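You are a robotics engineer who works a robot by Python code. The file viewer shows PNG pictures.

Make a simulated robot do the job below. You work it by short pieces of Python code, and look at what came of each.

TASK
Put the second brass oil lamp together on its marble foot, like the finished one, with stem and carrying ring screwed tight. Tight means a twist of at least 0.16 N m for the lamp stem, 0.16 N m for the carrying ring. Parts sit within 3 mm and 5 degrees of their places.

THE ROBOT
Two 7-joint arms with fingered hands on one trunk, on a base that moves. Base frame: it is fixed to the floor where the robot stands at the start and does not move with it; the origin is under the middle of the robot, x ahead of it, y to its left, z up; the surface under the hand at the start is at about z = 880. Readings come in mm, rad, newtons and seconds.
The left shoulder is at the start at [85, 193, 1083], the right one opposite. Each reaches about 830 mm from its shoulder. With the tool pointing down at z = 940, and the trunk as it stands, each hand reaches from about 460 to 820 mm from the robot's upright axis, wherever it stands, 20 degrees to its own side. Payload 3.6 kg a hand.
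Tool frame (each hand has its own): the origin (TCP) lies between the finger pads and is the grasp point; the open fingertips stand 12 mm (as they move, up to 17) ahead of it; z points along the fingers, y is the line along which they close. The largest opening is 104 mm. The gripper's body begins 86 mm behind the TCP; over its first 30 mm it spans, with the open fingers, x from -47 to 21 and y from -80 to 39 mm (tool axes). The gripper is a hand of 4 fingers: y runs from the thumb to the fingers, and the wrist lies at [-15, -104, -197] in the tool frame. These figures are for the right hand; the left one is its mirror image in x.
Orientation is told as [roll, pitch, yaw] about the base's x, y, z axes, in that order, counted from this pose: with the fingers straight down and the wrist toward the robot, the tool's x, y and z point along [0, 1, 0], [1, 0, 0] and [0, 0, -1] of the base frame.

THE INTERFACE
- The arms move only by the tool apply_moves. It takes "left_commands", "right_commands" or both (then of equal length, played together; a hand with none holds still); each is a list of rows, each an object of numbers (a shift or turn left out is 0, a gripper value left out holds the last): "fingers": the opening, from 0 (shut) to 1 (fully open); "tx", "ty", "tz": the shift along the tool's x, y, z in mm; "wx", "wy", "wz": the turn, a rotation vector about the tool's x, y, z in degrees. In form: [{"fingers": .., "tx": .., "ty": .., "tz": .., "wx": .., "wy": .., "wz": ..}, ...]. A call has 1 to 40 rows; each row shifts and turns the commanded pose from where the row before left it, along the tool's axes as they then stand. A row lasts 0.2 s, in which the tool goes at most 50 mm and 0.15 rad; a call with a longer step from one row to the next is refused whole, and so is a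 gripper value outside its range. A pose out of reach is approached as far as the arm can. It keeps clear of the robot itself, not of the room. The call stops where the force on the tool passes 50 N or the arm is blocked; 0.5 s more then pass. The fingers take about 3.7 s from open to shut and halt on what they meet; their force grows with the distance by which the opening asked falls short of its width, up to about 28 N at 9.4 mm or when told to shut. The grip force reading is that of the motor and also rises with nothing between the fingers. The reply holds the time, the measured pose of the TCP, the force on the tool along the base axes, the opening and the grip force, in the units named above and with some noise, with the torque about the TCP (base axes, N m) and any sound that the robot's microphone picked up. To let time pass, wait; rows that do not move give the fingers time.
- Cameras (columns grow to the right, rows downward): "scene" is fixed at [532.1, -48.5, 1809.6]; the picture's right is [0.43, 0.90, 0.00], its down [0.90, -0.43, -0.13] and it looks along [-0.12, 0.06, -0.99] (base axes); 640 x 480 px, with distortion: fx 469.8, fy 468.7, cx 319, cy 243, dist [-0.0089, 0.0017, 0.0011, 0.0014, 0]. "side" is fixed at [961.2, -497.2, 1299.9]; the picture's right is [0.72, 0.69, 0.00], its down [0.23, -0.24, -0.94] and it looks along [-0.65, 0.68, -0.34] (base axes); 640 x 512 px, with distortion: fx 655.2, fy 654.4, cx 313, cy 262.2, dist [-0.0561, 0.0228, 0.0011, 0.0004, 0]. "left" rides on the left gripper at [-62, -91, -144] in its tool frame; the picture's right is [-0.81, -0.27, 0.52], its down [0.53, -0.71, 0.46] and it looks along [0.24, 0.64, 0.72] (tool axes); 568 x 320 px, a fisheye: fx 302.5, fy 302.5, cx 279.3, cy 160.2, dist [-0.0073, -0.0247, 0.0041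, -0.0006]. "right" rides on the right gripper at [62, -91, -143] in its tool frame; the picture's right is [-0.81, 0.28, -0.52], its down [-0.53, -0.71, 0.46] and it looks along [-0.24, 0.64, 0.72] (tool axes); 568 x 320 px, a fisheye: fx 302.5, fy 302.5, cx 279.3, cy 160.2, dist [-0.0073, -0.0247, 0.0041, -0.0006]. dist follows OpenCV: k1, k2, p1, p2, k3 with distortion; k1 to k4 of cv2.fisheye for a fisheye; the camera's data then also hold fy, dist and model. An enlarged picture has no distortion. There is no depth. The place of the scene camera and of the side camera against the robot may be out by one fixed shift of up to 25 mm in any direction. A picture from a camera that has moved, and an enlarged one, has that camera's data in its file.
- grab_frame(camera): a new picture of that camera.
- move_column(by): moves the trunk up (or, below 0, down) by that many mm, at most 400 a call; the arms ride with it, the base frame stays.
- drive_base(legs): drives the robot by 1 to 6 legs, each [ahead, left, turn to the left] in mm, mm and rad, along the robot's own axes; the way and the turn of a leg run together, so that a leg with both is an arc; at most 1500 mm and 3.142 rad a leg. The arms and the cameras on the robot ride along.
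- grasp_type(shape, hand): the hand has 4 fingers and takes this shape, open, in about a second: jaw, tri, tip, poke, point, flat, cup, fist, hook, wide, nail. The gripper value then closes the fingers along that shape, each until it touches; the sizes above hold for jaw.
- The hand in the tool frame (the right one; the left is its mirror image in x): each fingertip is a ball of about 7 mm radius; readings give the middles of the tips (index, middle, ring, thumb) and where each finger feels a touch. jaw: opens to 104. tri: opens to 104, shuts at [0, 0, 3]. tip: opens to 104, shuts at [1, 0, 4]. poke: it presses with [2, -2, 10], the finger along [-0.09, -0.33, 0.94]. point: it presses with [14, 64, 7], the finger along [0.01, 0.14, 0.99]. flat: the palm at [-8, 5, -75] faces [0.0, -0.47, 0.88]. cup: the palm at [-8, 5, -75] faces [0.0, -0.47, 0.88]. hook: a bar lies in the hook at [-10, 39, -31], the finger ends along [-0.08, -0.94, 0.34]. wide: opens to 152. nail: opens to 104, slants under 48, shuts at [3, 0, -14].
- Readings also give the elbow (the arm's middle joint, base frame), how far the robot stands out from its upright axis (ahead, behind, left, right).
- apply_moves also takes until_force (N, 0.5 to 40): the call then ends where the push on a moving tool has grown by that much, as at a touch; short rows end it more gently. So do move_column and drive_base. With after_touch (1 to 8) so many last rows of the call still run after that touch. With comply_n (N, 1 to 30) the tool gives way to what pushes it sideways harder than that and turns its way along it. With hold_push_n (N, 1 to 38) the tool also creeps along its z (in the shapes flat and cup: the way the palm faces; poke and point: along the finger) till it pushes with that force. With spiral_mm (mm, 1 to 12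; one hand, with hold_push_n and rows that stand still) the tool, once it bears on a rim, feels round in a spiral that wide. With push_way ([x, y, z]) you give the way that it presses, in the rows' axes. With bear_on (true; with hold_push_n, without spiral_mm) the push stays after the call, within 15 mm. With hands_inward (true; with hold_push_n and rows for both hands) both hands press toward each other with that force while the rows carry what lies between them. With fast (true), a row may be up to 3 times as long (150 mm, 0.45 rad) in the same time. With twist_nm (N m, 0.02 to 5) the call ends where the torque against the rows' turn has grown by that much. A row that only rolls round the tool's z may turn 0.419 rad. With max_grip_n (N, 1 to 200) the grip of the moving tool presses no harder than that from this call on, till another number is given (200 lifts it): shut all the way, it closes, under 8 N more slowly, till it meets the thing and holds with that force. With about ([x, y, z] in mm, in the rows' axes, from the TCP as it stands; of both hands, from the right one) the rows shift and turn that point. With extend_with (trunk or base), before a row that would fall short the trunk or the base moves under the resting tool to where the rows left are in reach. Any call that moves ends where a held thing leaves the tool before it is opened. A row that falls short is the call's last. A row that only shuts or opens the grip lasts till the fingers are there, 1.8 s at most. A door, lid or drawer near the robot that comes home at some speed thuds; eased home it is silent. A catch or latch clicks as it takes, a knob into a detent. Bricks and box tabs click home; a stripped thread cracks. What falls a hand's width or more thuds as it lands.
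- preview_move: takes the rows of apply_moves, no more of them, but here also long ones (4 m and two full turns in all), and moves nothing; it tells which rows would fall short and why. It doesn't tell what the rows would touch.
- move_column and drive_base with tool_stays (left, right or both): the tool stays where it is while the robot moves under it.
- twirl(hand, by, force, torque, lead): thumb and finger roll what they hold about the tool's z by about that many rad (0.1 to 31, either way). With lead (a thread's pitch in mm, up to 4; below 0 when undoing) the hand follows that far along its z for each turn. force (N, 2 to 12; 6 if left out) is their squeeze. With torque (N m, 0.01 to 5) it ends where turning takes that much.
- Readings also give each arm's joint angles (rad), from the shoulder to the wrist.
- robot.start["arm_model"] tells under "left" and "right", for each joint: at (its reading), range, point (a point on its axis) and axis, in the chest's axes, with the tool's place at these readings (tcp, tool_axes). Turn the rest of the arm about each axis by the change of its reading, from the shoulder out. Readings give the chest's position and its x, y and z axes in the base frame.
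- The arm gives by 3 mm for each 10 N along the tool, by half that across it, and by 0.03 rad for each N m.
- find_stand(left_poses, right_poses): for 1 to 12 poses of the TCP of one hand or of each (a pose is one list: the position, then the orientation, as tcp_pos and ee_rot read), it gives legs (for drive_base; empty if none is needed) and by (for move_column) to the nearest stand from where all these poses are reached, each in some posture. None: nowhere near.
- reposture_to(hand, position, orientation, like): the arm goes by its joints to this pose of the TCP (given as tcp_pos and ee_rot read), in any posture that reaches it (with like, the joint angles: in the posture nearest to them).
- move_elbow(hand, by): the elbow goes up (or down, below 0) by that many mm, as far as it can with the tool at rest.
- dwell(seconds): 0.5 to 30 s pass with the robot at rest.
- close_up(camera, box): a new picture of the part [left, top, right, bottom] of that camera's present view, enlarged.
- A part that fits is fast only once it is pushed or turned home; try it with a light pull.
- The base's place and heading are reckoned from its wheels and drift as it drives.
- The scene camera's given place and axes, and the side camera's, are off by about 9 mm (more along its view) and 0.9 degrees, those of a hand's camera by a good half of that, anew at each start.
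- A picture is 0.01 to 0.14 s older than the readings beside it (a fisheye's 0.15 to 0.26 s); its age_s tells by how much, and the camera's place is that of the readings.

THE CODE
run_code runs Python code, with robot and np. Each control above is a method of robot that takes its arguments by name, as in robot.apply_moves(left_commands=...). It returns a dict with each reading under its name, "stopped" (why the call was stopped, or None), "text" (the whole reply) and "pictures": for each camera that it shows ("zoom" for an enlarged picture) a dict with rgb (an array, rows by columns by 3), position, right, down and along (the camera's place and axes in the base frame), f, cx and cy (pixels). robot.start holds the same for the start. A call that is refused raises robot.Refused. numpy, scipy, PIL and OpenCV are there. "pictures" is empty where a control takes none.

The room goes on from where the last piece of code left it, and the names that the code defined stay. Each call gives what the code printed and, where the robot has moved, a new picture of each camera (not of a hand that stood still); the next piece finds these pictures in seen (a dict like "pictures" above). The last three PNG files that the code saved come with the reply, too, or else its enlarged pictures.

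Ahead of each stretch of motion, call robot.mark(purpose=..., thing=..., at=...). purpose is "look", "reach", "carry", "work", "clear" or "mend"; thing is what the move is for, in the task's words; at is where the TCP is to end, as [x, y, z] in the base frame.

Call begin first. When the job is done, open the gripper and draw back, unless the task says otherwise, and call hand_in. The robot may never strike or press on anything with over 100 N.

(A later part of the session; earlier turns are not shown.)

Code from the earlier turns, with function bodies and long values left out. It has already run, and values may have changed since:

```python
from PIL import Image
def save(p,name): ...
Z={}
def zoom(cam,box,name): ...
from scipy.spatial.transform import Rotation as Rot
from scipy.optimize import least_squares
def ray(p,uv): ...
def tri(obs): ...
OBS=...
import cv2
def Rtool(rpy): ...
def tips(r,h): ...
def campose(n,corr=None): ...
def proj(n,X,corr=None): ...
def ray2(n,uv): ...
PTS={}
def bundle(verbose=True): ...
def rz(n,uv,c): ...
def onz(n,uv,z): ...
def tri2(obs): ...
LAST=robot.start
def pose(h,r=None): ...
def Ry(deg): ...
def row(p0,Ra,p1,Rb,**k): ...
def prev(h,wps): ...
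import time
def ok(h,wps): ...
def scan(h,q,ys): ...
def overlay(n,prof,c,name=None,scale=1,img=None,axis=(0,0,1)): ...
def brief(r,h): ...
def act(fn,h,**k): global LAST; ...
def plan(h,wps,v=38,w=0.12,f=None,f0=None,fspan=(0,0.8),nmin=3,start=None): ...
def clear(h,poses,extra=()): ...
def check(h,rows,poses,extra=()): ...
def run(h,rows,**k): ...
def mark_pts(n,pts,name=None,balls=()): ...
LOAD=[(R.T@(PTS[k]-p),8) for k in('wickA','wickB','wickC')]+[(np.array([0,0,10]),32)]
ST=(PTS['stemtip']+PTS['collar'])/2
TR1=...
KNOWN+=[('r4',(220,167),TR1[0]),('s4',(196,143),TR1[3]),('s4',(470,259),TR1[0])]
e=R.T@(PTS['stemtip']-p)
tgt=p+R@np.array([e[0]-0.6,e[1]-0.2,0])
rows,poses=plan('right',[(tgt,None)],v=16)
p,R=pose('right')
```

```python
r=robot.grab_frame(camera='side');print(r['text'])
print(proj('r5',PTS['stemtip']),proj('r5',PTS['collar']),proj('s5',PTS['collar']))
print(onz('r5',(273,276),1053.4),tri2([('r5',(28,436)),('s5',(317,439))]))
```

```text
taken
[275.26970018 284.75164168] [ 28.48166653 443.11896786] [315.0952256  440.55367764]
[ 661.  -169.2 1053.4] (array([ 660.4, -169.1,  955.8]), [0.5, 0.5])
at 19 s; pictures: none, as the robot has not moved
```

```python
STUD=PTS['stud'].copy()
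r=run('right',[{'fingers':0.0}],max_grip_n=14)
if r['right_gripper_force']>9:
    off=Ry(40)@np.array([1.5,0.5,0]);tg=np.array([STUD[0]-off[0],STUD[1]-off[1],1099])
    rows,poses=plan('right',[((657,-171,1055),5),((600,-75,1104),20),(tg,40)],v=30)
    if check('right',rows,poses):
        robot.mark(purpose='carry',thing='lamp stem',at=[float(tg[0]),float(tg[1]),1087.])
        r=run('right',rows+[{},{}])
        zoom('side',[310,225,420,385],'s6');zoom('right',[160,170,320,300],'r6');zoom('left',[440,60,568,200],'l6')
```

```text
t 19.8 stopped: None
   tcp_pos [658.2, -172.3, 1027.4]
   ee_rot [0.0, 0.0, 0.087]
   ft_force [1.0, -0.7, 0.3]
   moment [-0.01, -0.02, -0.04]
   gripper_width 5.6
   gripper_force 6.0
   fingertips [[0.6, 9.7, 4.5], [-8.3, -1.6, -58.0], [-25.3, -5.1, -65.3], [0.1, -10.0, 3.4]]
   joint angles [2.26, 0.663, -1.262, 1.424, -1.941, 1.435, -2.501]
  * left_mean force [0.05, -0.16, -1.32]
  * left_touch [[-6.1, 24.1, 3.8], [7.8, 24.0, 4.6], None, [0.1, -29.7, 3.7]]
  * right_mean force [0.1, 0.3, 0.35]
  * right_touch [[2.7, 6.6, 4.5], None, None, [0.2, -4.7, 2.7]]
  * right joints allow a turn about the tool's z of [1.745, -0.349]
at 20 s; pictures: scene, side
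```

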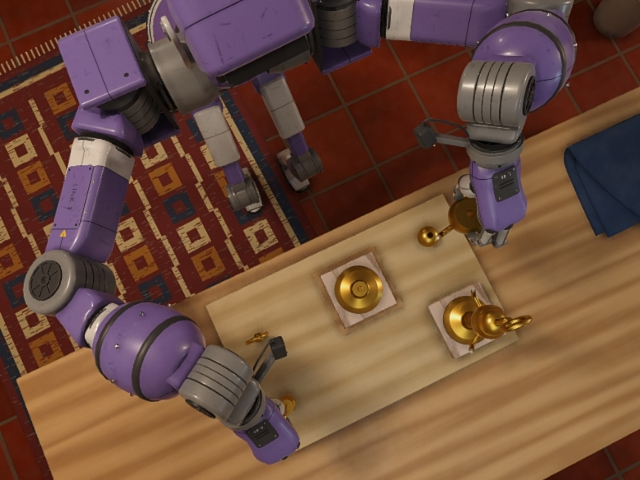

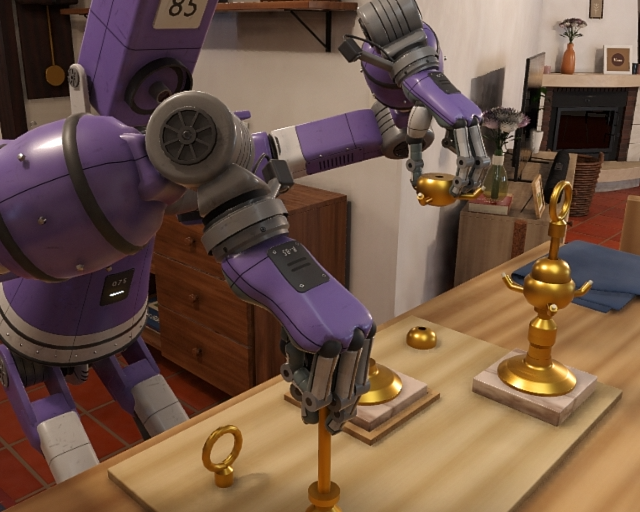

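```python
r=run('right',[{'fingers':0.0},{}],max_grip_n=28)
```

```text
t 20.4 stopped: None
   tcp_pos [658.3, -172.3, 1027.1]
   ee_rot [0.0, 0.0, 0.087]
   ft_force [0.0, -0.8, 0.4]
   moment [0.0, -0.01, -0.01]
   gripper_width 6.6
   gripper_force 13.0
   fingertips [[0.6, 9.7, 4.5], [-8.3, -1.6, -58.0], [-25.3, -5.1, -65.3], [-0.2, -9.3, 1.9]]
   joint angles [2.26, 0.663, -1.262, 1.426, -1.941, 1.435, -2.501]
  * left_mean force [0.22, 0.16, -1.72]
  * left_touch [[-5.8, 24.5, 3.5], [8.5, 23.9, 3.8], None, [-0.1, -29.0, 3.4]]
  * right_mean force [0.48, 0.38, -0.25]
  * right_touch [[1.8, 5.7, 3.1], None, None, [0.8, -4.1, 2.1]]
  * right joints allow a turn about the tool's z of [1.745, -0.349]
at 20 s; pictures: scene, side
```

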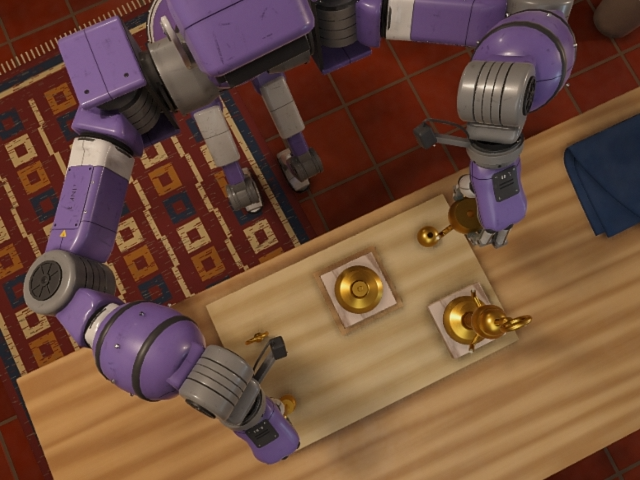

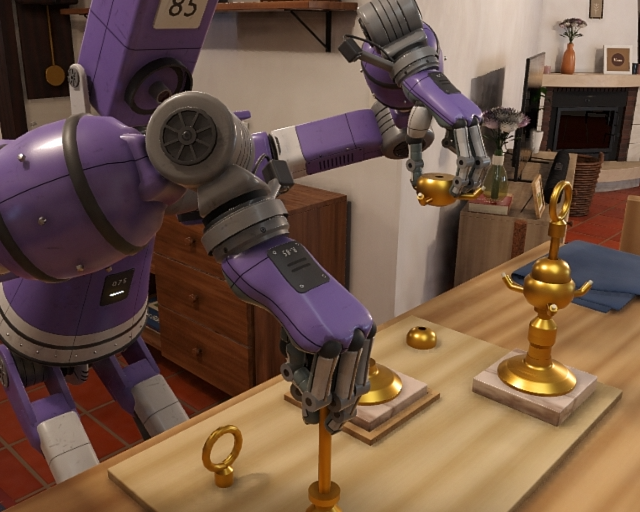

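```python
off=Ry(40)@np.array([1.5,0.7,0]);tg=np.array([STUD[0]-off[0],STUD[1]-off[1],1099])
rows,poses=plan('right',[((657,-171,1055),5),((600,-75,1104),20),(tg,40)],v=28)
if check('right',rows,poses):
    robot.mark(purpose='carry',thing='lamp stem',at=[float(tg[0]),float(tg[1]),1087.])
    r=run('right',rows+[{},{}])
    zoom('side',[310,225,420,385],'s6');zoom('right',[160,170,320,300],'r6');zoom('left',[440,60,568,200],'l6')
```

```text
14 rows; every row is in reach {'finlamp': (111.8, 'hand', 13)}
t 23.7 stopped: None
   tcp_pos [530.9, 39.1, 1098.7]
   ee_rot [-0.003, -0.001, 0.701]
   ft_force [-0.1, -0.9, -2.8]
   moment [-0.04, 0.0, -0.03]
   gripper_width 4.8
   gripper_force 28.4
   fingertips [[0.9, 9.2, 3.9], [-7.5, -1.1, -59.1], [-24.8, -4.1, -64.3], [0.0, -7.6, 1.8]]
   joint angles [2.37, 0.365, -1.145, 1.611, -1.702, 1.517, -2.578]
  * left_mean force [-0.16, 0.23, -1.99]
  * left_touch [[-5.7, 23.6, 3.9], [8.5, 23.6, 3.4], None, [0.9, -29.2, 3.1]]
  * right_mean force [0.33, -0.36, -2.67]
  * right_touch [[1.8, 5.9, 2.5], None, None, [1.0, -3.5, 2.0]]
  * right joints allow a turn about the tool's z of [2.094, -0.349]
at 24 s; pictures: scene, right, side, s6.png, r6.png, l6.png
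```

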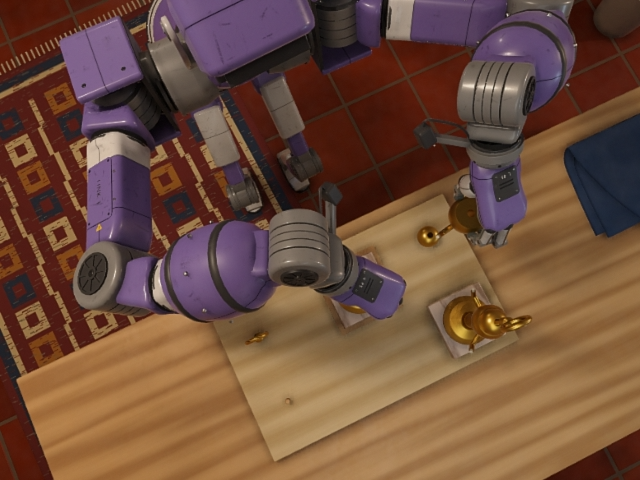

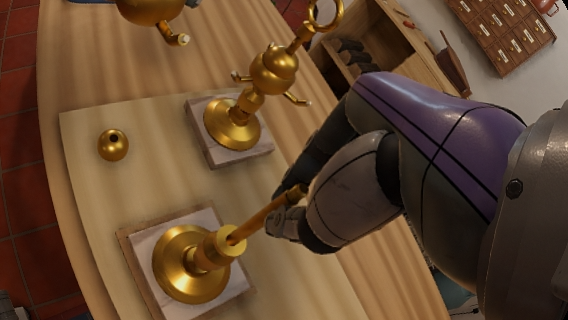

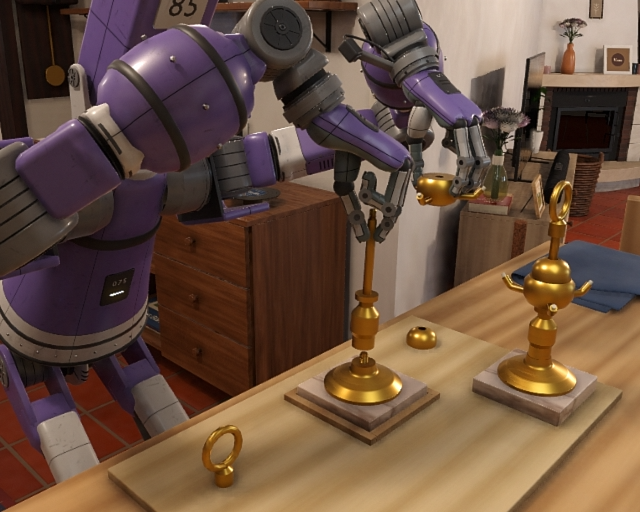

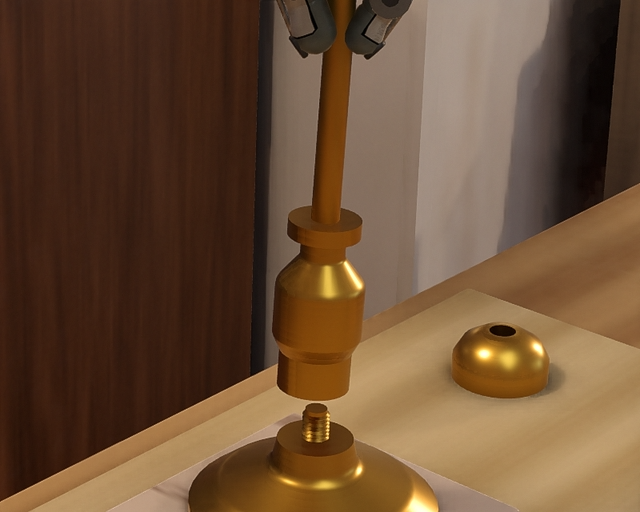

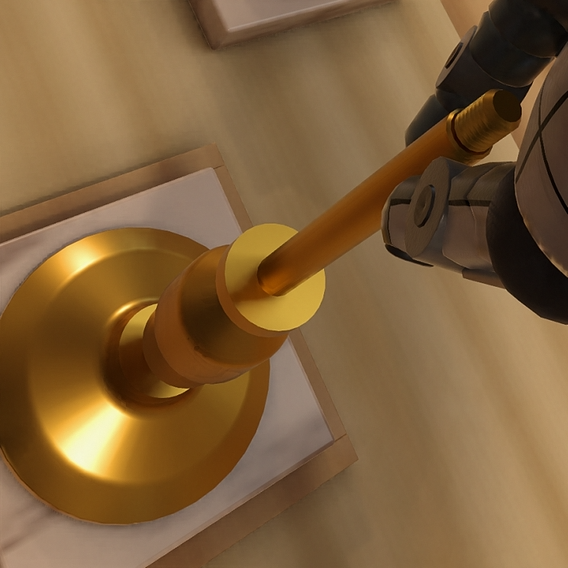

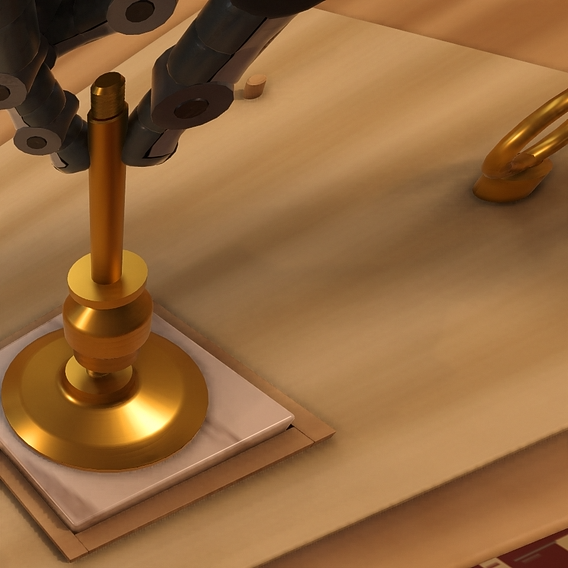

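```python
from scipy.ndimage import map_coordinates, gaussian_filter
PROF={
'stem':[(0,0),(13,0),(13,15),(16,21),(16,39),(8,49),(8,56),(13,56.2),(13,64),(5,64),(5,149.5),(4,150),(4,160),(3,162),(0,162)],
'foot':[(0,-31),(47,-31),(47,-28.5),(38,-19),(17,-11),(14,0),(5,0),(5,9.5),(4,9.6),(4,12),(0,12)],
'res':[(0,0),(16,0),(24,6),(28,14),(28,29),(23,36),(0,36)],
'lid':[(0,0),(21,0),(21,10.5),(18,16),(12,20.5),(5.75,22.6),(0,22.6)],
'ring':[(0,0),(9,0),(9,15),(4,20),(0,20)]}
EDG={'stem':dict(c=[(13,0),(13,64),(3,162)],s=[(13,1,14),(16,23,37),(5,68,122),(5,140,148)]),
'foot':dict(c=[(14,0),(47,-31),(4,12)],s=[]),
'res':dict(c=[(23,36),(5.75,36.05)],s=[(28,16,28)]),
'lid':dict(c=[(21,0),(5.75,22.65)],s=[(21,1,10)]),
'ring':dict(c=[(9,0),(9,15)],s=[(9,1,14)])}
def frame(x):
    return np.array(x[:3],float),Rot.from_rotvec([-x[4],x[3],0]).as_matrix()   # x3,x4: lean of the top toward +x,+y
def rad_at(kind,z):
    P=np.array(PROF[kind][1:-1],float);zz=P[:,1]+np.arange(len(P))*1e-4
    return np.interp(z,zz,P[:,0],left=-1,right=-1)
def edge_pts(kind,x,n):
    c,R=frame(x);o,_=campose(n);ol=R.T@(o-c);P=[];T=[]
    for r,z in EDG[kind]['c']:
        th=np.linspace(0,2*np.pi,int(np.clip(r*4,20,70)),endpoint=False)
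        P.append(np.c_[r*np.cos(th),r*np.sin(th),0*th+z]);T.append(np.c_[-np.sin(th),np.cos(th),0*th])
    a0=np.arctan2(ol[1],ol[0]);D=np.hypot(ol[0],ol[1])
    for r,z0,z1 in EDG[kind]['s']:
        zz=np.linspace(z0,z1,int(np.clip((z1-z0)/1.2,6,22)))
        for sg in(1,-1):
            a=a0+sg*np.arccos(r/D);P.append(np.c_[0*zz+r*np.cos(a),0*zz+r*np.sin(a),zz]);T.append(np.tile([0,0,1.],(len(zz),1)))
    return np.vstack(P)@R.T+c,np.vstack(T)@R.T
def visible(X,n,bodies):
    o,_=campose(n);d=o-X;d/=np.linalg.norm(d,axis=1)[:,None];t=np.arange(1,170,1.0)
    S=X[:,None]+d[:,None]*t[None,:,None];v=np.ones(len(X),bool)
    for kind,x in bodies.items():
        c,R=frame(x);q=(S-c)@R
        v&=~(np.hypot(q[...,0],q[...,1])<rad_at(kind,q[...,2])-0.25).any(1)
    return v
def fit(bodies,free,pics,ranges=(3,1.5,0.8,0.5),tilt_sd=0.05,off_sd=1.0,show=True,zsd=3):
    """bodies: kind->[x,y,z,leanx,leany]; free: kinds to fit; each picture gets a small 2D offset"""
    B={k:np.array(v,float) for k,v in bodies.items()};B0={k:v.copy() for k,v in B.items()}
    IM={n:gaussian_filter(np.sqrt(np.asarray(Z[n]['rgb'],float)),(0.8,0.8,0)) for n in pics}
    sc={n:Z[n]['f']/np.linalg.norm(B[free[0]][:3]-campose(n)[0]) for n in pics}
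    off={n:np.zeros(2) for n in pics}
    for rg in ranges:
        M=[]
        for n in pics:
            H,W=IM[n].shape[:2]
            for k,x in B.items():
                X,T=edge_pts(k,x,n);u=proj(n,X)+off[n];t=proj(n,X+T*.1)+off[n]-u;t/=np.linalg.norm(t,axis=1)[:,None];nr=np.c_[-t[:,1],t[:,0]]
                v=visible(X,n,B)&(u[:,0]>4)&(u[:,1]>4)&(u[:,0]<W-5)&(u[:,1]<H-5)
                s=np.arange(-rg*sc[n]-1,rg*sc[n]+1.01,0.25);G=0
                for dt in(-1.5,0,1.5):
                    U=u[:,None]+nr[:,None]*s[None,:,None]+dt*t[:,None]
                    G=G+np.stack([map_coordinates(IM[n][...,c],[U[...,1],U[...,0]],order=1,mode='nearest') for c in range(3)],-1)/3
                g=np.linalg.norm(G[:,4:]-G[:,:-4],axis=2);s2=s[2:-2]
                j=(g*np.exp(-0.5*(s2/(rg*sc[n]+1))**2)).argmax(1);gm=g[np.arange(len(j)),j]
                v&=(gm>0.15)&(j>0)&(j<len(s2)-1)
                M.append((n,k,v,(u+nr*s2[j][:,None])[v],nr[v]))
        def res(y):
            Bb={**B,**{k:y[5*i:5*i+5] for i,k in enumerate(free)}};oo={n:y[5*len(free)+2*i:5*len(free)+2*i+2] for i,n in enumerate(pics)};r=[]
            for n,k,v,e,nr in M:
                d=((proj(n,edge_pts(k,Bb[k],n)[0][v])+oo[n]-e)*nr).sum(1)/(sc[n]*max(0.15,rg/4))
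                r.append(np.sign(d)*np.sqrt(np.log1p(d*d)))
            for n in pics: r.append(oo[n]/sc[n]/off_sd)
            for k in free: r.append((Bb[k]-B0[k])/[10,10,zsd,tilt_sd,tilt_sd])
            return np.concatenate(r)
        y=least_squares(res,np.concatenate([B[k] for k in free]+[off[n] for n in pics]),x_scale='jac').x
        for i,k in enumerate(free): B[k]=y[5*i:5*i+5]
        for i,n in enumerate(pics): off[n]=y[5*len(free)+2*i:5*len(free)+2*i+2]
    for k in free: print('fit',k,B[k][:3].round(2),'lean deg',np.degrees(B[k][3:]).round(2))
    print('offsets mm',{n:(off[n]/sc[n]).round(2).tolist() for n in pics})
    if show:
        for n in pics:
            im=np.ascontiguousarray(Z[n]['rgb']).astype(np.uint8).copy()
            for k,x in B.items():
                X,T=edge_pts(k,x,n)
                for u in (proj(n,X)+off[n])[visible(X,n,B)]:
                    if abs(u).max()<2000: cv2.circle(im,(int(u[0]*16),int(u[1]*16)),12,(0,255,255),-1,cv2.LINE_AA,4)
            Image.fromarray(im).save(n+'.png')
    return B
FOOT=[STUD[0],STUD[1],STUD[2]-12,0,0]
print(tri2([('s6',(325,220)),('r6',(275,277)),('l6',(108,276))]),tri2([('r6',(507,105)),('l6',(109,79))]))
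zoom('side',[320,280,410,385],'s6b');zoom('left',[440,60,520,200],'l6b')
c=tri2([('s6',(325,220)),('r6',(275,277)),('l6',(108,276))])[0]
B=fit({'foot':FOOT,'stem':[c[0]-0.5,c[1],c[2]-64,0,0]},['stem'],['s6b','r6','l6'])
```

```text
(array([ 528. ,   40.4, 1027.6]), [0.4, 0.8, 0.8]) (array([ 529. ,   44.2, 1126.5]), [0.7, 0.7])
fit stem [527.54  38.02 963.83] lean deg [0.85 2.1 ]
offsets mm {'s6b': [-0.14, -0.18], 'r6': [-1.43, -0.16], 'l6': [-0.49, -1.5]}
at 24 s; pictures: s6b.png, r6.png, l6.png
```

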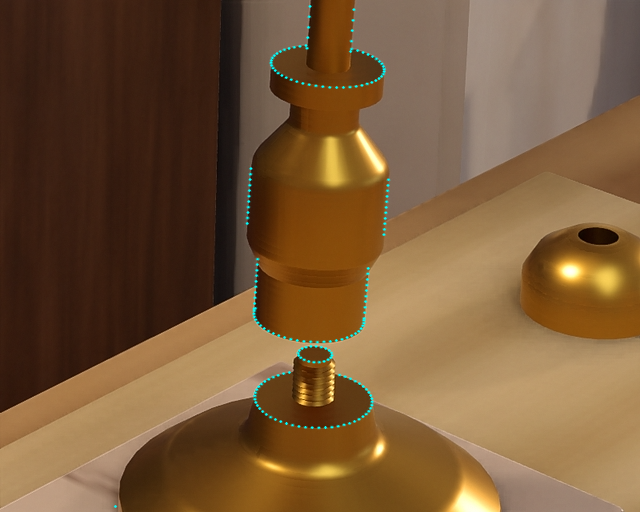

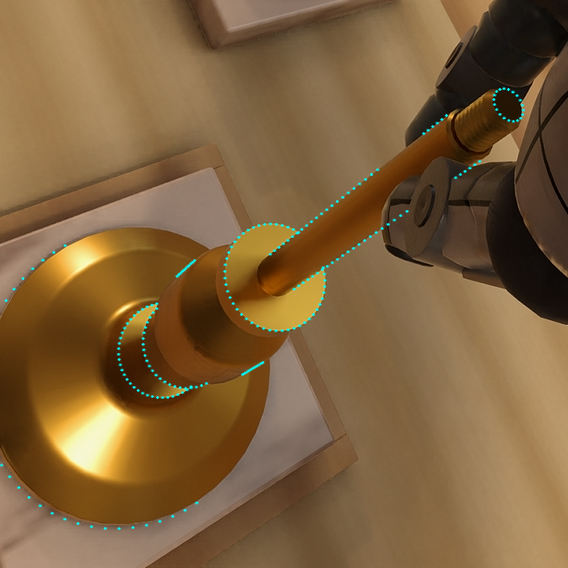

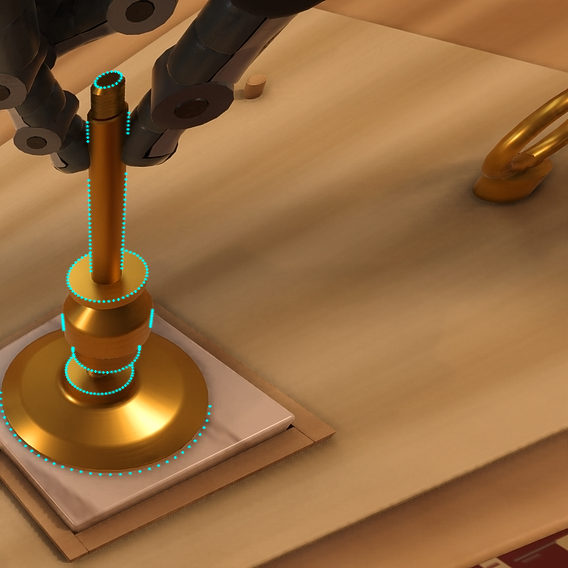

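```python
print([rz('s6b',uv,STUD) for uv in[(119,497),(499,505)]],[rz('s_mid',uv,STUD) for uv in[(132,208),(325,217)]])
EDG['foot']['c']=[(14,0),(4,12)]
B=fit({'foot':FOOT,'stem':B['stem']},['stem'],['s6b','s6','r6','l6'],show=False)
def correct(h,x,goal,yaw=0,tilt=1.0):
    """hand pose that puts the held body (fit x) upright with its base at goal"""
    p,R=pose(h);c,Rb=frame([*x[:3],x[3]*tilt,x[4]*tilt]);D=Rot.from_euler('z',yaw,degrees=True).as_matrix()@Rb.T
    return np.array(goal,float)+D@(p-c),D@R
q,Rq=correct('right',B['stem'],[STUD[0],STUD[1],STUD[2]+2.5]);print(q)
rows,poses=plan('right',[(q,Rq)],v=5,w=0.03)
r=run('right',rows)
def inhand(h,x,r=None):
    p,R=pose(h,r);c,Rb=frame(x);return R.T@(c-p),R.T@Rb[:,2]
def predict(h,ih):
    p,R=pose(h);a=R@ih[1];return [*(p+R@ih[0]),a[0],a[1]]
def look_stem(tag,x0,show=True):
    zoom('side',[320,280,410,385],'s'+tag);zoom('side',[330,195,420,310],'s'+tag+'u');zoom('right',[160,170,320,300],'r'+tag);zoom('left',[440,60,520,200],'l'+tag)
    return fit({'foot':FOOT,'stem':x0},['stem'],['s'+tag+'u','s'+tag,'r'+tag,'l'+tag],show=show)['stem']
xs=look_stem('7',[STUD[0],STUD[1],STUD[2]+2.5,0,0]);print(xs[:3]-STUD)
```

```text
[(-46.2, 914.1), (45.3, 917.3)] [(-46.1, 915.0), (46.7, 915.6)]
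fit stem [527.66  38.   963.89] lean deg [0.82 2.12]
offsets mm {'s6b': [-0.21, -0.17], 's6': [-0.25, -0.23], 'r6': [-1.54, -0.09], 'l6': [-0.39, -1.34]}
[ 529.82079726   35.7349425  1090.99419589]
t 25.1 stopped: None
   tcp_pos [528.1, 34.8, 1092.7]
   ee_rot [0.019, -0.035, 0.7]
   ft_force [-0.8, -0.4, -2.8]
   moment [0.01, -0.01, -0.01]
   gripper_width 4.5
   gripper_force 28.0
   fingertips [[0.9, 9.2, 3.9], [-7.5, -1.1, -59.1], [-24.8, -4.1, -64.3], [0.0, -7.6, 1.8]]
   joint angles [2.335, 0.41, -1.134, 1.676, -1.717, 1.478, -2.553]
  * left_touch [[-5.9, 23.9, 4.2], [8.4, 24.3, 3.5], None, [-0.2, -29.0, 3.2]]
  * right_touch [[2.1, 6.1, 2.8], None, None, [1.0, -3.2, 2.7]]
  * right joints allow a turn about the tool's z of [2.269, -0.349]
fit stem [527.09  37.02 956.36] lean deg [0.58 0.41]
offsets mm {'s7u': [-0.04, -0.41], 's7': [0.16, -0.2], 'r7': [-1.13, 0.28], 'l7': [-0.89, -1.04]}
[-1.43405359 -2.61407075  2.65839519]
at 25 s; pictures: scene, right, side, s7.png, r7.png, l7.png
```

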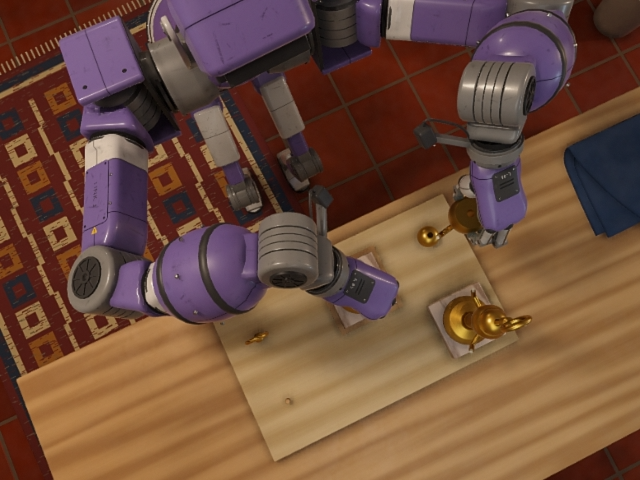

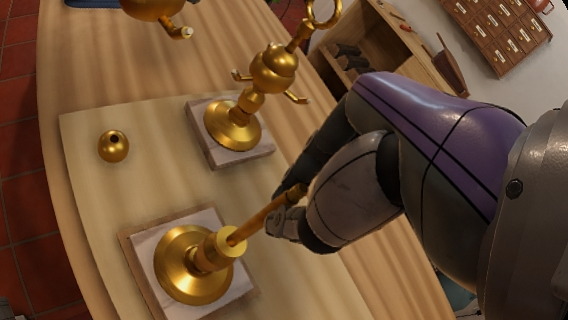

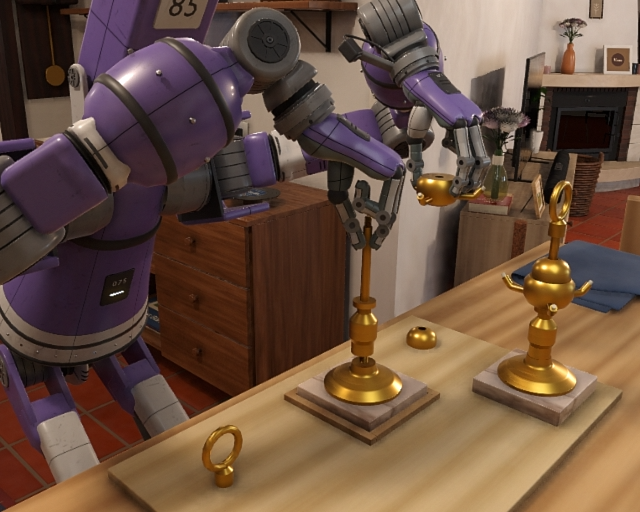

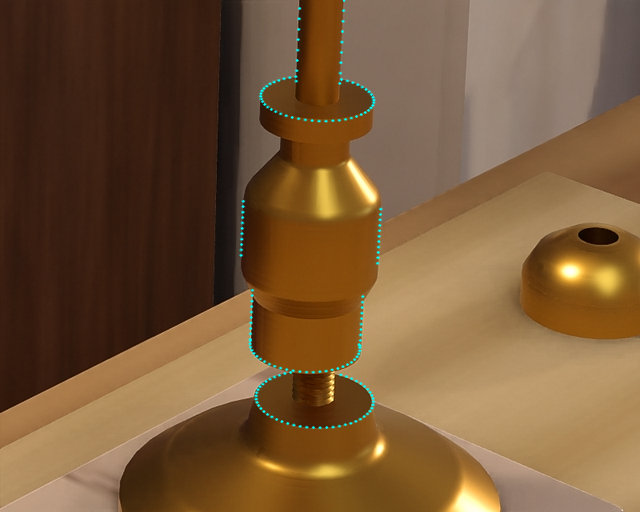

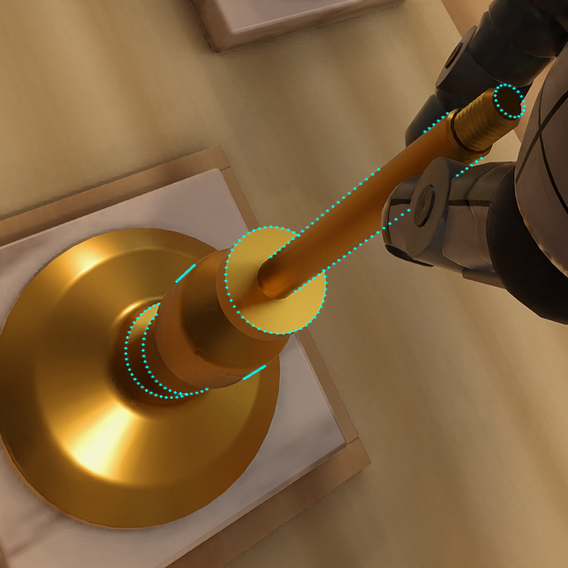

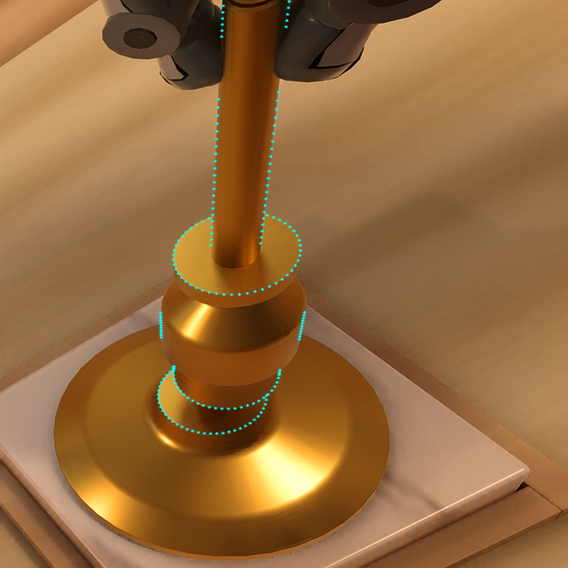

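```python
q,Rq=correct('right',xs,[STUD[0],STUD[1],STUD[2]+1.3],tilt=0);print(q)
rows,poses=plan('right',[(q,Rq)],v=3,w=0.03,nmin=2)
r=run('right',rows)
xs=look_stem('8',[STUD[0],STUD[1],STUD[2]+1.3,xs[3],xs[4]]);print(xs[:3]-STUD)
```

```text
[ 529.53405359   37.41407075 1091.34160481]
t 26.0 stopped: None
   tcp_pos [528.9, 37.5, 1090.4]
   ee_rot [0.019, -0.034, 0.7]
   ft_force [-0.5, -0.1, -1.8]
   moment [-0.01, 0.0, 0.0]
   gripper_width 4.5
   gripper_force 28.1
   fingertips [[0.9, 9.2, 3.9], [-7.5, -1.1, -59.1], [-24.8, -4.1, -64.3], [0.0, -7.6, 1.8]]
   joint angles [2.334, 0.4, -1.138, 1.667, -1.723, 1.475, -2.553]
  * left_touch [[-5.9, 23.8, 3.7], [8.1, 24.9, 4.1], None, [-0.2, -28.9, 2.6]]
  * right_touch [[1.7, 5.8, 3.2], None, None, [1.3, -3.4, 2.7]]
  * right joints allow a turn about the tool's z of [2.269, -0.349]
fit stem [528.83  38.96 955.86] lean deg [-0.06  0.93]
offsets mm {'s8u': [0.79, -0.42], 's8': [0.99, -0.45], 'r8': [-0.35, -0.91], 'l8': [-0.86, -1.08]}
[ 0.31366249 -0.66637723  2.1527101 ]
at 26 s; pictures: scene, right, side, s8.png, r8.png, l8.png
```

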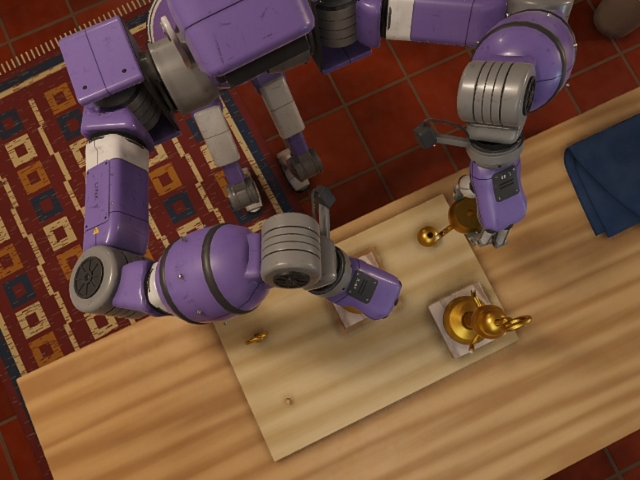

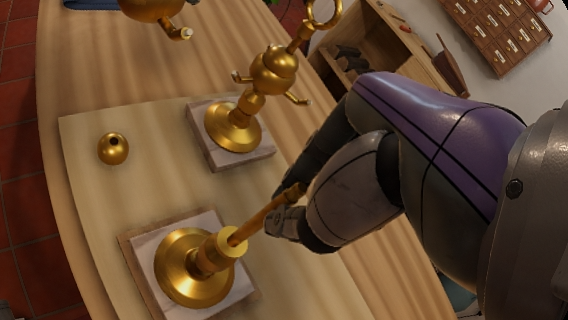

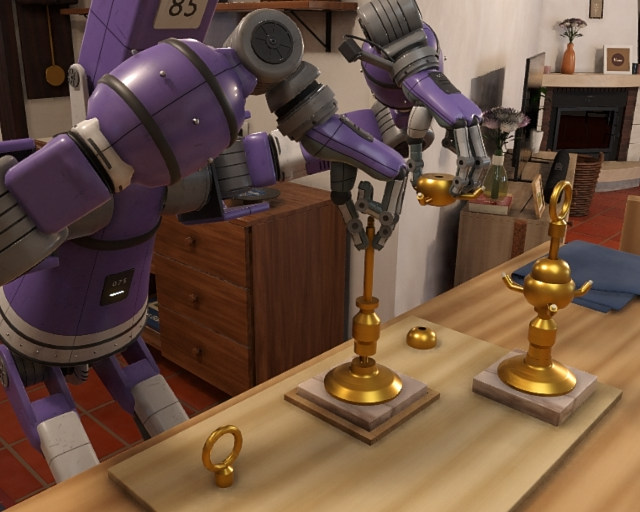

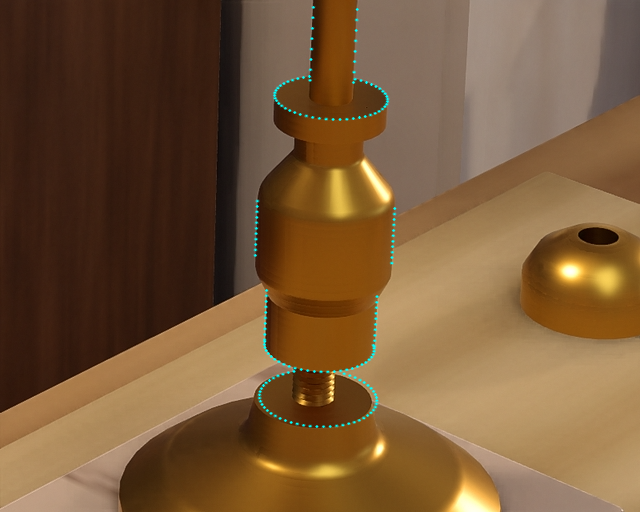

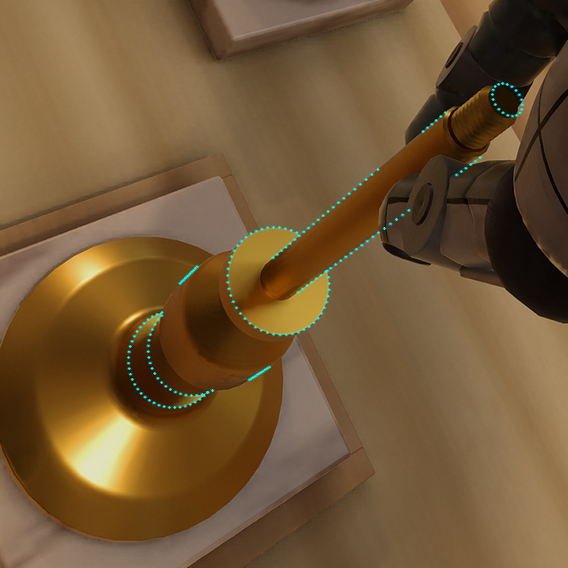

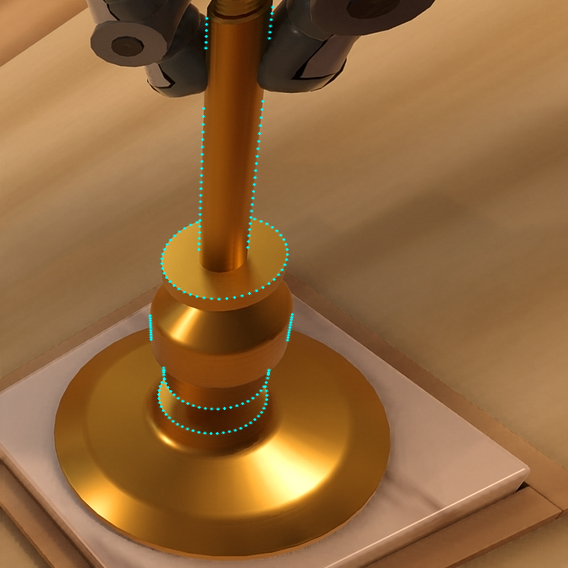

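```python
def down_rows(h,dist,step,dxy=(0,0)):
    p,R=pose(h);n=int(np.ceil(abs(dist)/step));t=R.T@np.array([dxy[0],dxy[1],-dist])/n
    return [dict(tx=float(t[0]),ty=float(t[1]),tz=float(t[2])) for _ in range(n)]
r=run('right',down_rows('right',13,1.0),until_force=5)
print(r['text'][:400])
p,R=pose('right')
xs=look_stem('9',[STUD[0],STUD[1],p[2]-135,0,0]);print(xs[:3]-STUD)
```

```text
t 27.7 stopped: stopped in row 6 (right hand): the force on the tool changed by as much as was asked; the commanded pose now lies on the row's line, as far along as the tool got
   tcp_pos [528.8, 38.2, 1089.9]
   ee_rot [0.019, -0.034, 0.7]
   ft_force [-0.1, -0.3, -1.3]
   moment [0.0, -0.01, -0.03]
   gripper_width 4.4
   gripper_force 28.2
   fingertips [[0.9, 9.2, 3.9], [-7.5, -1.1, -59.1], [-24.8, -4.1, -64.3], [0.0, -7.6, 1.8]]
   joint angles [2.332, 0.398, -1.14, 1.667, -1.724, 1.473, -2.552]
  * left_touch [[-6.2, 24.1, 4.2], [8.4, 23.9, 3.5], None, [0.1, -29.7, 2.9]]
  * right_touch [[2.0, 6.1, 3.2], None, None, [1.2, -3.1, 2.9]]
  * right joints allow a turn about the tool's z of [2.269, -0.349]
  * stopped in row 6 (right hand) the force on the tool changed by as much as was asked; the commanded pose now lies on the row's line, as far along as the tool got
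time_s: 27.7
left_tcp_pos: [499.4, 217.2, 1120.8]
left_ee_rot: [-0.003, 0.008, -0.001]
left_ft_force: [0.1, -0.3, -1.3]
left_moment: [-0.01, -0.01, 0.0]
left_gripper_width: 43.6
left_gripper_force: 17.6
left_shape: tri
left_fingertips: [[-8.9, 28.4, 5.0], [9.3, 27.7, 4.0], [24.7, -4.2, -65.9], [0.4, -33.2, 2.8]]
left_touch: [[-6.2, 24.1, 4.2], [8.4, 23.9, 3.5], -, [0.1, -29.7, 2.9]]
left_joint ang
fit stem [530.36  41.2  954.06] lean deg [-0.38  0.9 ]
offsets mm {'s9u': [-0.19, -0.14], 's9': [-0.23, -0.12], 'r9': [-0.78, 0.06], 'l9': [-0.59, -1.05]}
[1.8424466  1.57161951 0.35161566]
at 28 s; pictures: scene, side, s9.png, r9.png, l9.png
```

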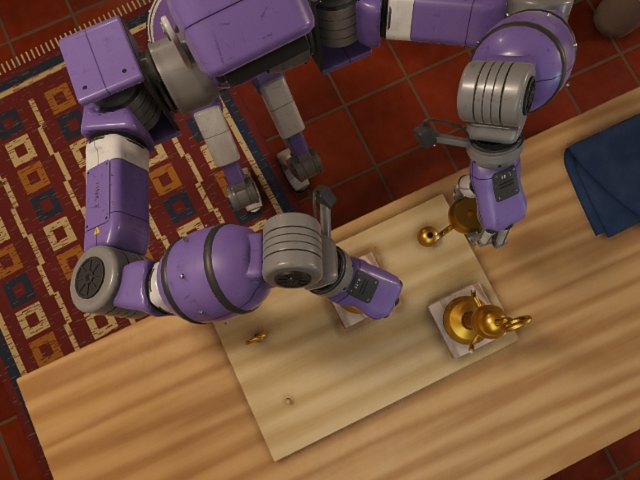

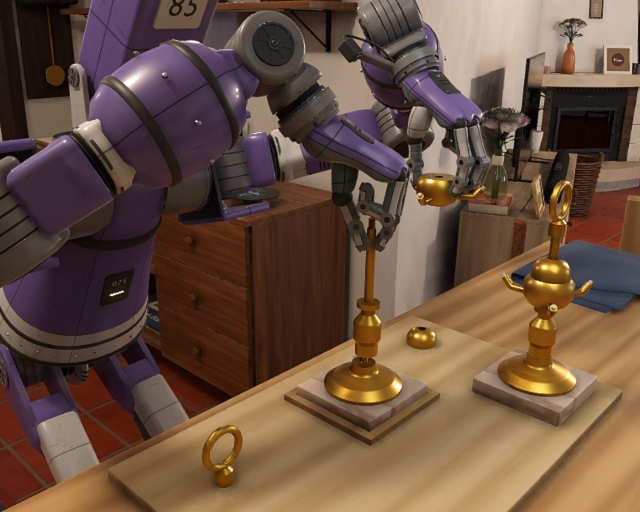

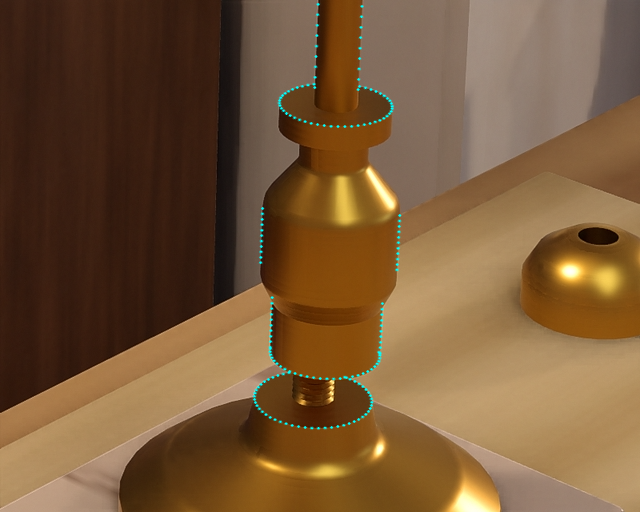

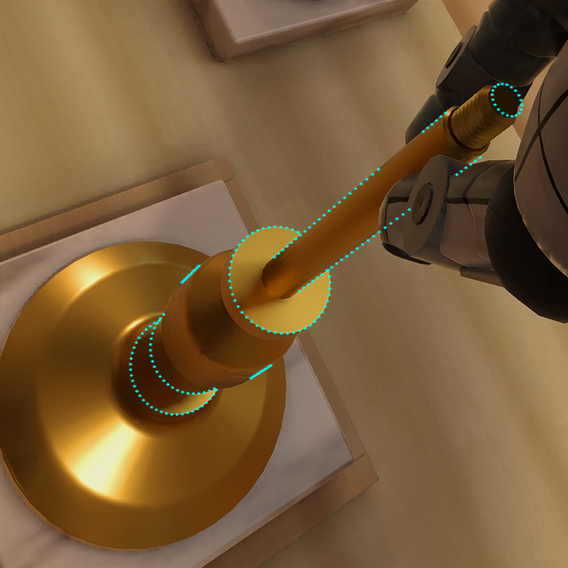

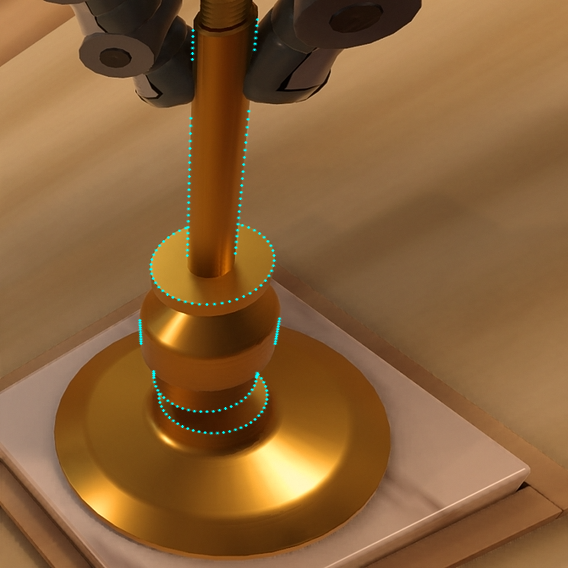

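```python
def shift(h,d,n=3):
    p,R=pose(h);t=R.T@np.array(d,float)/n
    return [dict(tx=float(t[0]),ty=float(t[1]),tz=float(t[2])) for _ in range(n)]
r=run('right',shift('right',[-1.7,-1.7,-0.4],3)+[{},{}])
xs=look_stem('10',[STUD[0]+0.3,STUD[1]+0.3,STUD[2]-0.3,xs[3],xs[4]]);print(xs[:3]-STUD)
```

```text
t 28.8 stopped: None
   tcp_pos [528.2, 37.7, 1089.5]
   ee_rot [0.019, -0.036, 0.7]
   ft_force [0.5, 0.2, 0.2]
   moment [0.02, -0.03, 0.0]
   gripper_width 4.5
   gripper_force 28.1
   fingertips [[0.9, 9.2, 3.9], [-7.5, -1.1, -59.1], [-24.8, -4.1, -64.3], [0.0, -7.6, 1.8]]
   joint angles [2.33, 0.408, -1.136, 1.682, -1.723, 1.475, -2.546]
  * left_mean force [-0.1, -0.14, -0.85]
  * left_touch [[-5.6, 24.1, 5.0], [8.2, 24.1, 3.7], None, [0.7, -28.8, 2.6]]
  * right_mean force [0.23, 0.56, 0.78]
  * right_touch [[2.2, 5.6, 3.9], None, None, [1.5, -3.4, 1.9]]
  * right joints allow a turn about the tool's z of [2.269, -0.349]
fit stem [530.4   41.14 954.15] lean deg [-1.46 -0.14]
offsets mm {'s10u': [-0.2, -0.2], 's10': [-0.24, -0.12], 'r10': [-0.41, -0.84], 'l10': [-0.79, -1.1]}
[1.87759656 1.50831528 0.44353967]
at 29 s; pictures: scene, side, s10.png, r10.png, l10.png
```

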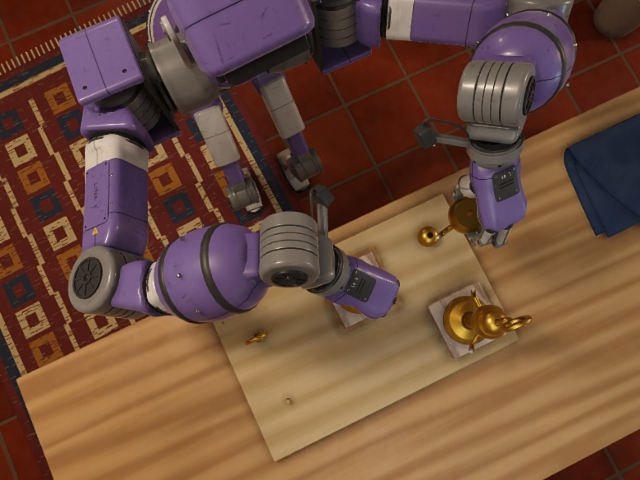

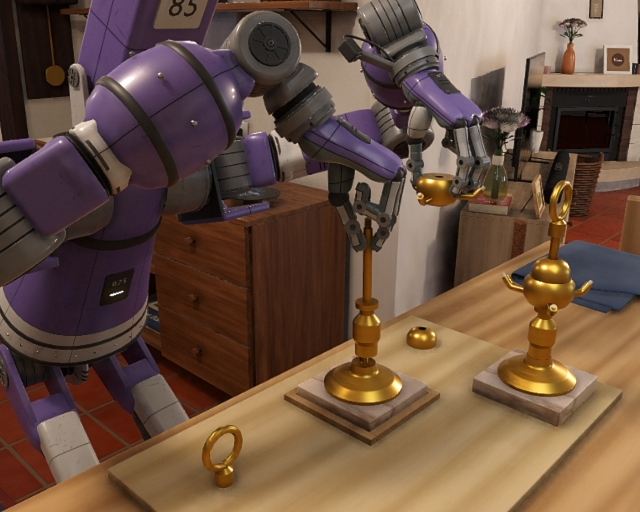

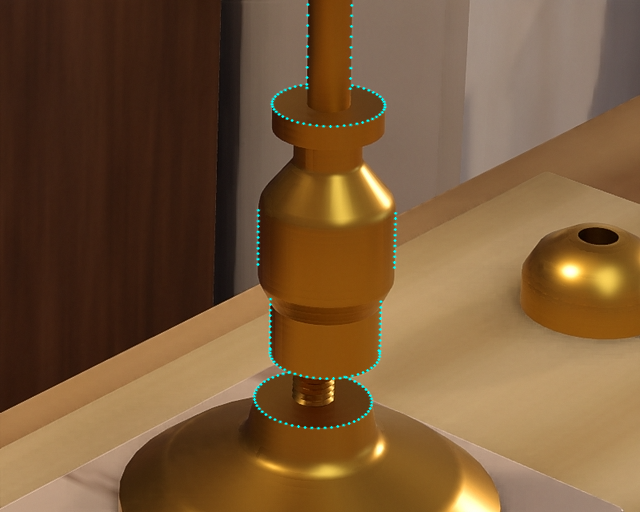

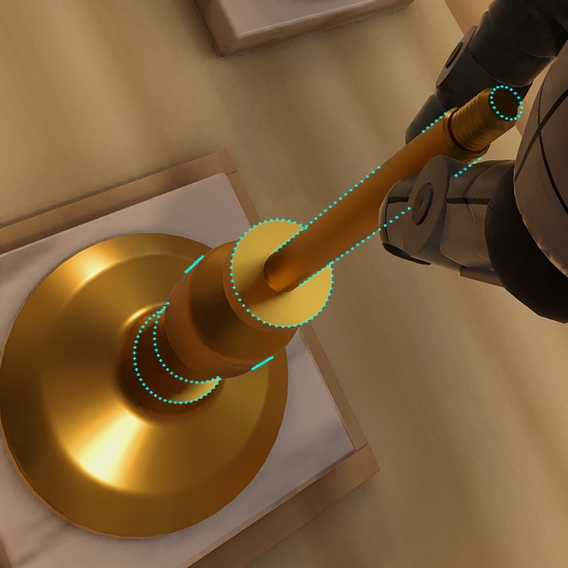

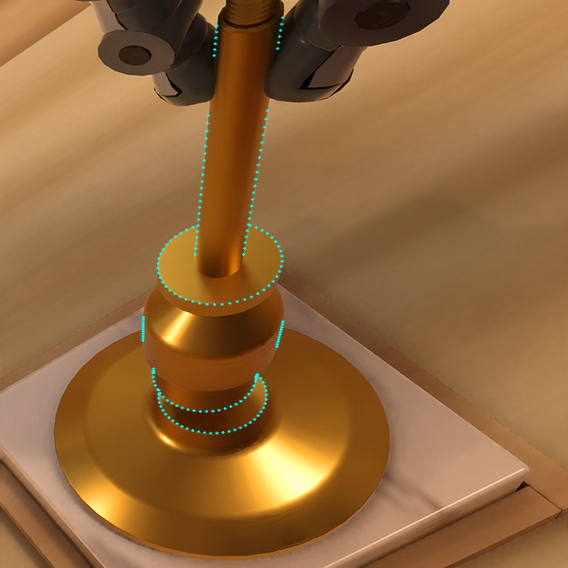

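```python
r=run('right',shift('right',[0.5,0.0,1.5],2)+[{},{},{}])
def quick(x0,tag='q'):
    zoom('side',[320,280,410,385],'s'+tag)
    im=np.asarray(Z['s'+tag]['rgb'],float);out=[]
    for v in(20,345):
        rowp=im[v-3:v+4].mean(0);m=(rowp[:,2]<0.3*rowp[:,0])&(np.arange(640)>240)&(np.arange(640)<410);i=np.where(m)[0];out.append((int(i.min()),int(i.max())))
    return out
for i in range(4): print(quick(xs));time.sleep(0.3)
xs=look_stem('11',[STUD[0],STUD[1],STUD[2]+1,0,0.005]);print(xs[:3]-STUD)
```

```text
t 29.9 stopped: None
   tcp_pos [528.6, 35.8, 1091.0]
   ee_rot [0.018, -0.033, 0.7]
   ft_force [0.1, -0.4, -2.6]
   moment [-0.04, 0.02, -0.02]
   gripper_width 4.4
   gripper_force 28.6
   fingertips [[0.9, 9.2, 3.9], [-7.5, -1.1, -59.1], [-24.8, -4.1, -64.3], [0.0, -7.6, 1.8]]
   joint angles [2.332, 0.407, -1.136, 1.672, -1.721, 1.477, -2.553]
  * left_mean force [-0.07, 0.02, -1.66]
  * left_touch [[-6.3, 23.9, 3.7], [8.2, 23.9, 3.3], None, [0.1, -28.8, 2.8]]
  * right_mean force [-0.15, -0.4, -2.53]
  * right_touch [[1.8, 7.2, 3.4], None, None, [2.0, -2.7, 3.0]]
  * right joints allow a turn about the tool's z of [2.269, -0.349]
[(307, 348), (259, 367)]
[(307, 348), (259, 367)]
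[(307, 348), (259, 367)]
[(307, 348), (259, 367)]
fit stem [528.09  38.89 955.06] lean deg [0.18 0.56]
offsets mm {'s11u': [0.02, -0.21], 's11': [0.1, -0.15], 'r11': [-0.44, -0.34], 'l11': [-0.88, -0.92]}
[-0.43555781 -0.74394623  1.35300134]
at 30 s; pictures: scene, side, s11.png, r11.png, l11.png
```

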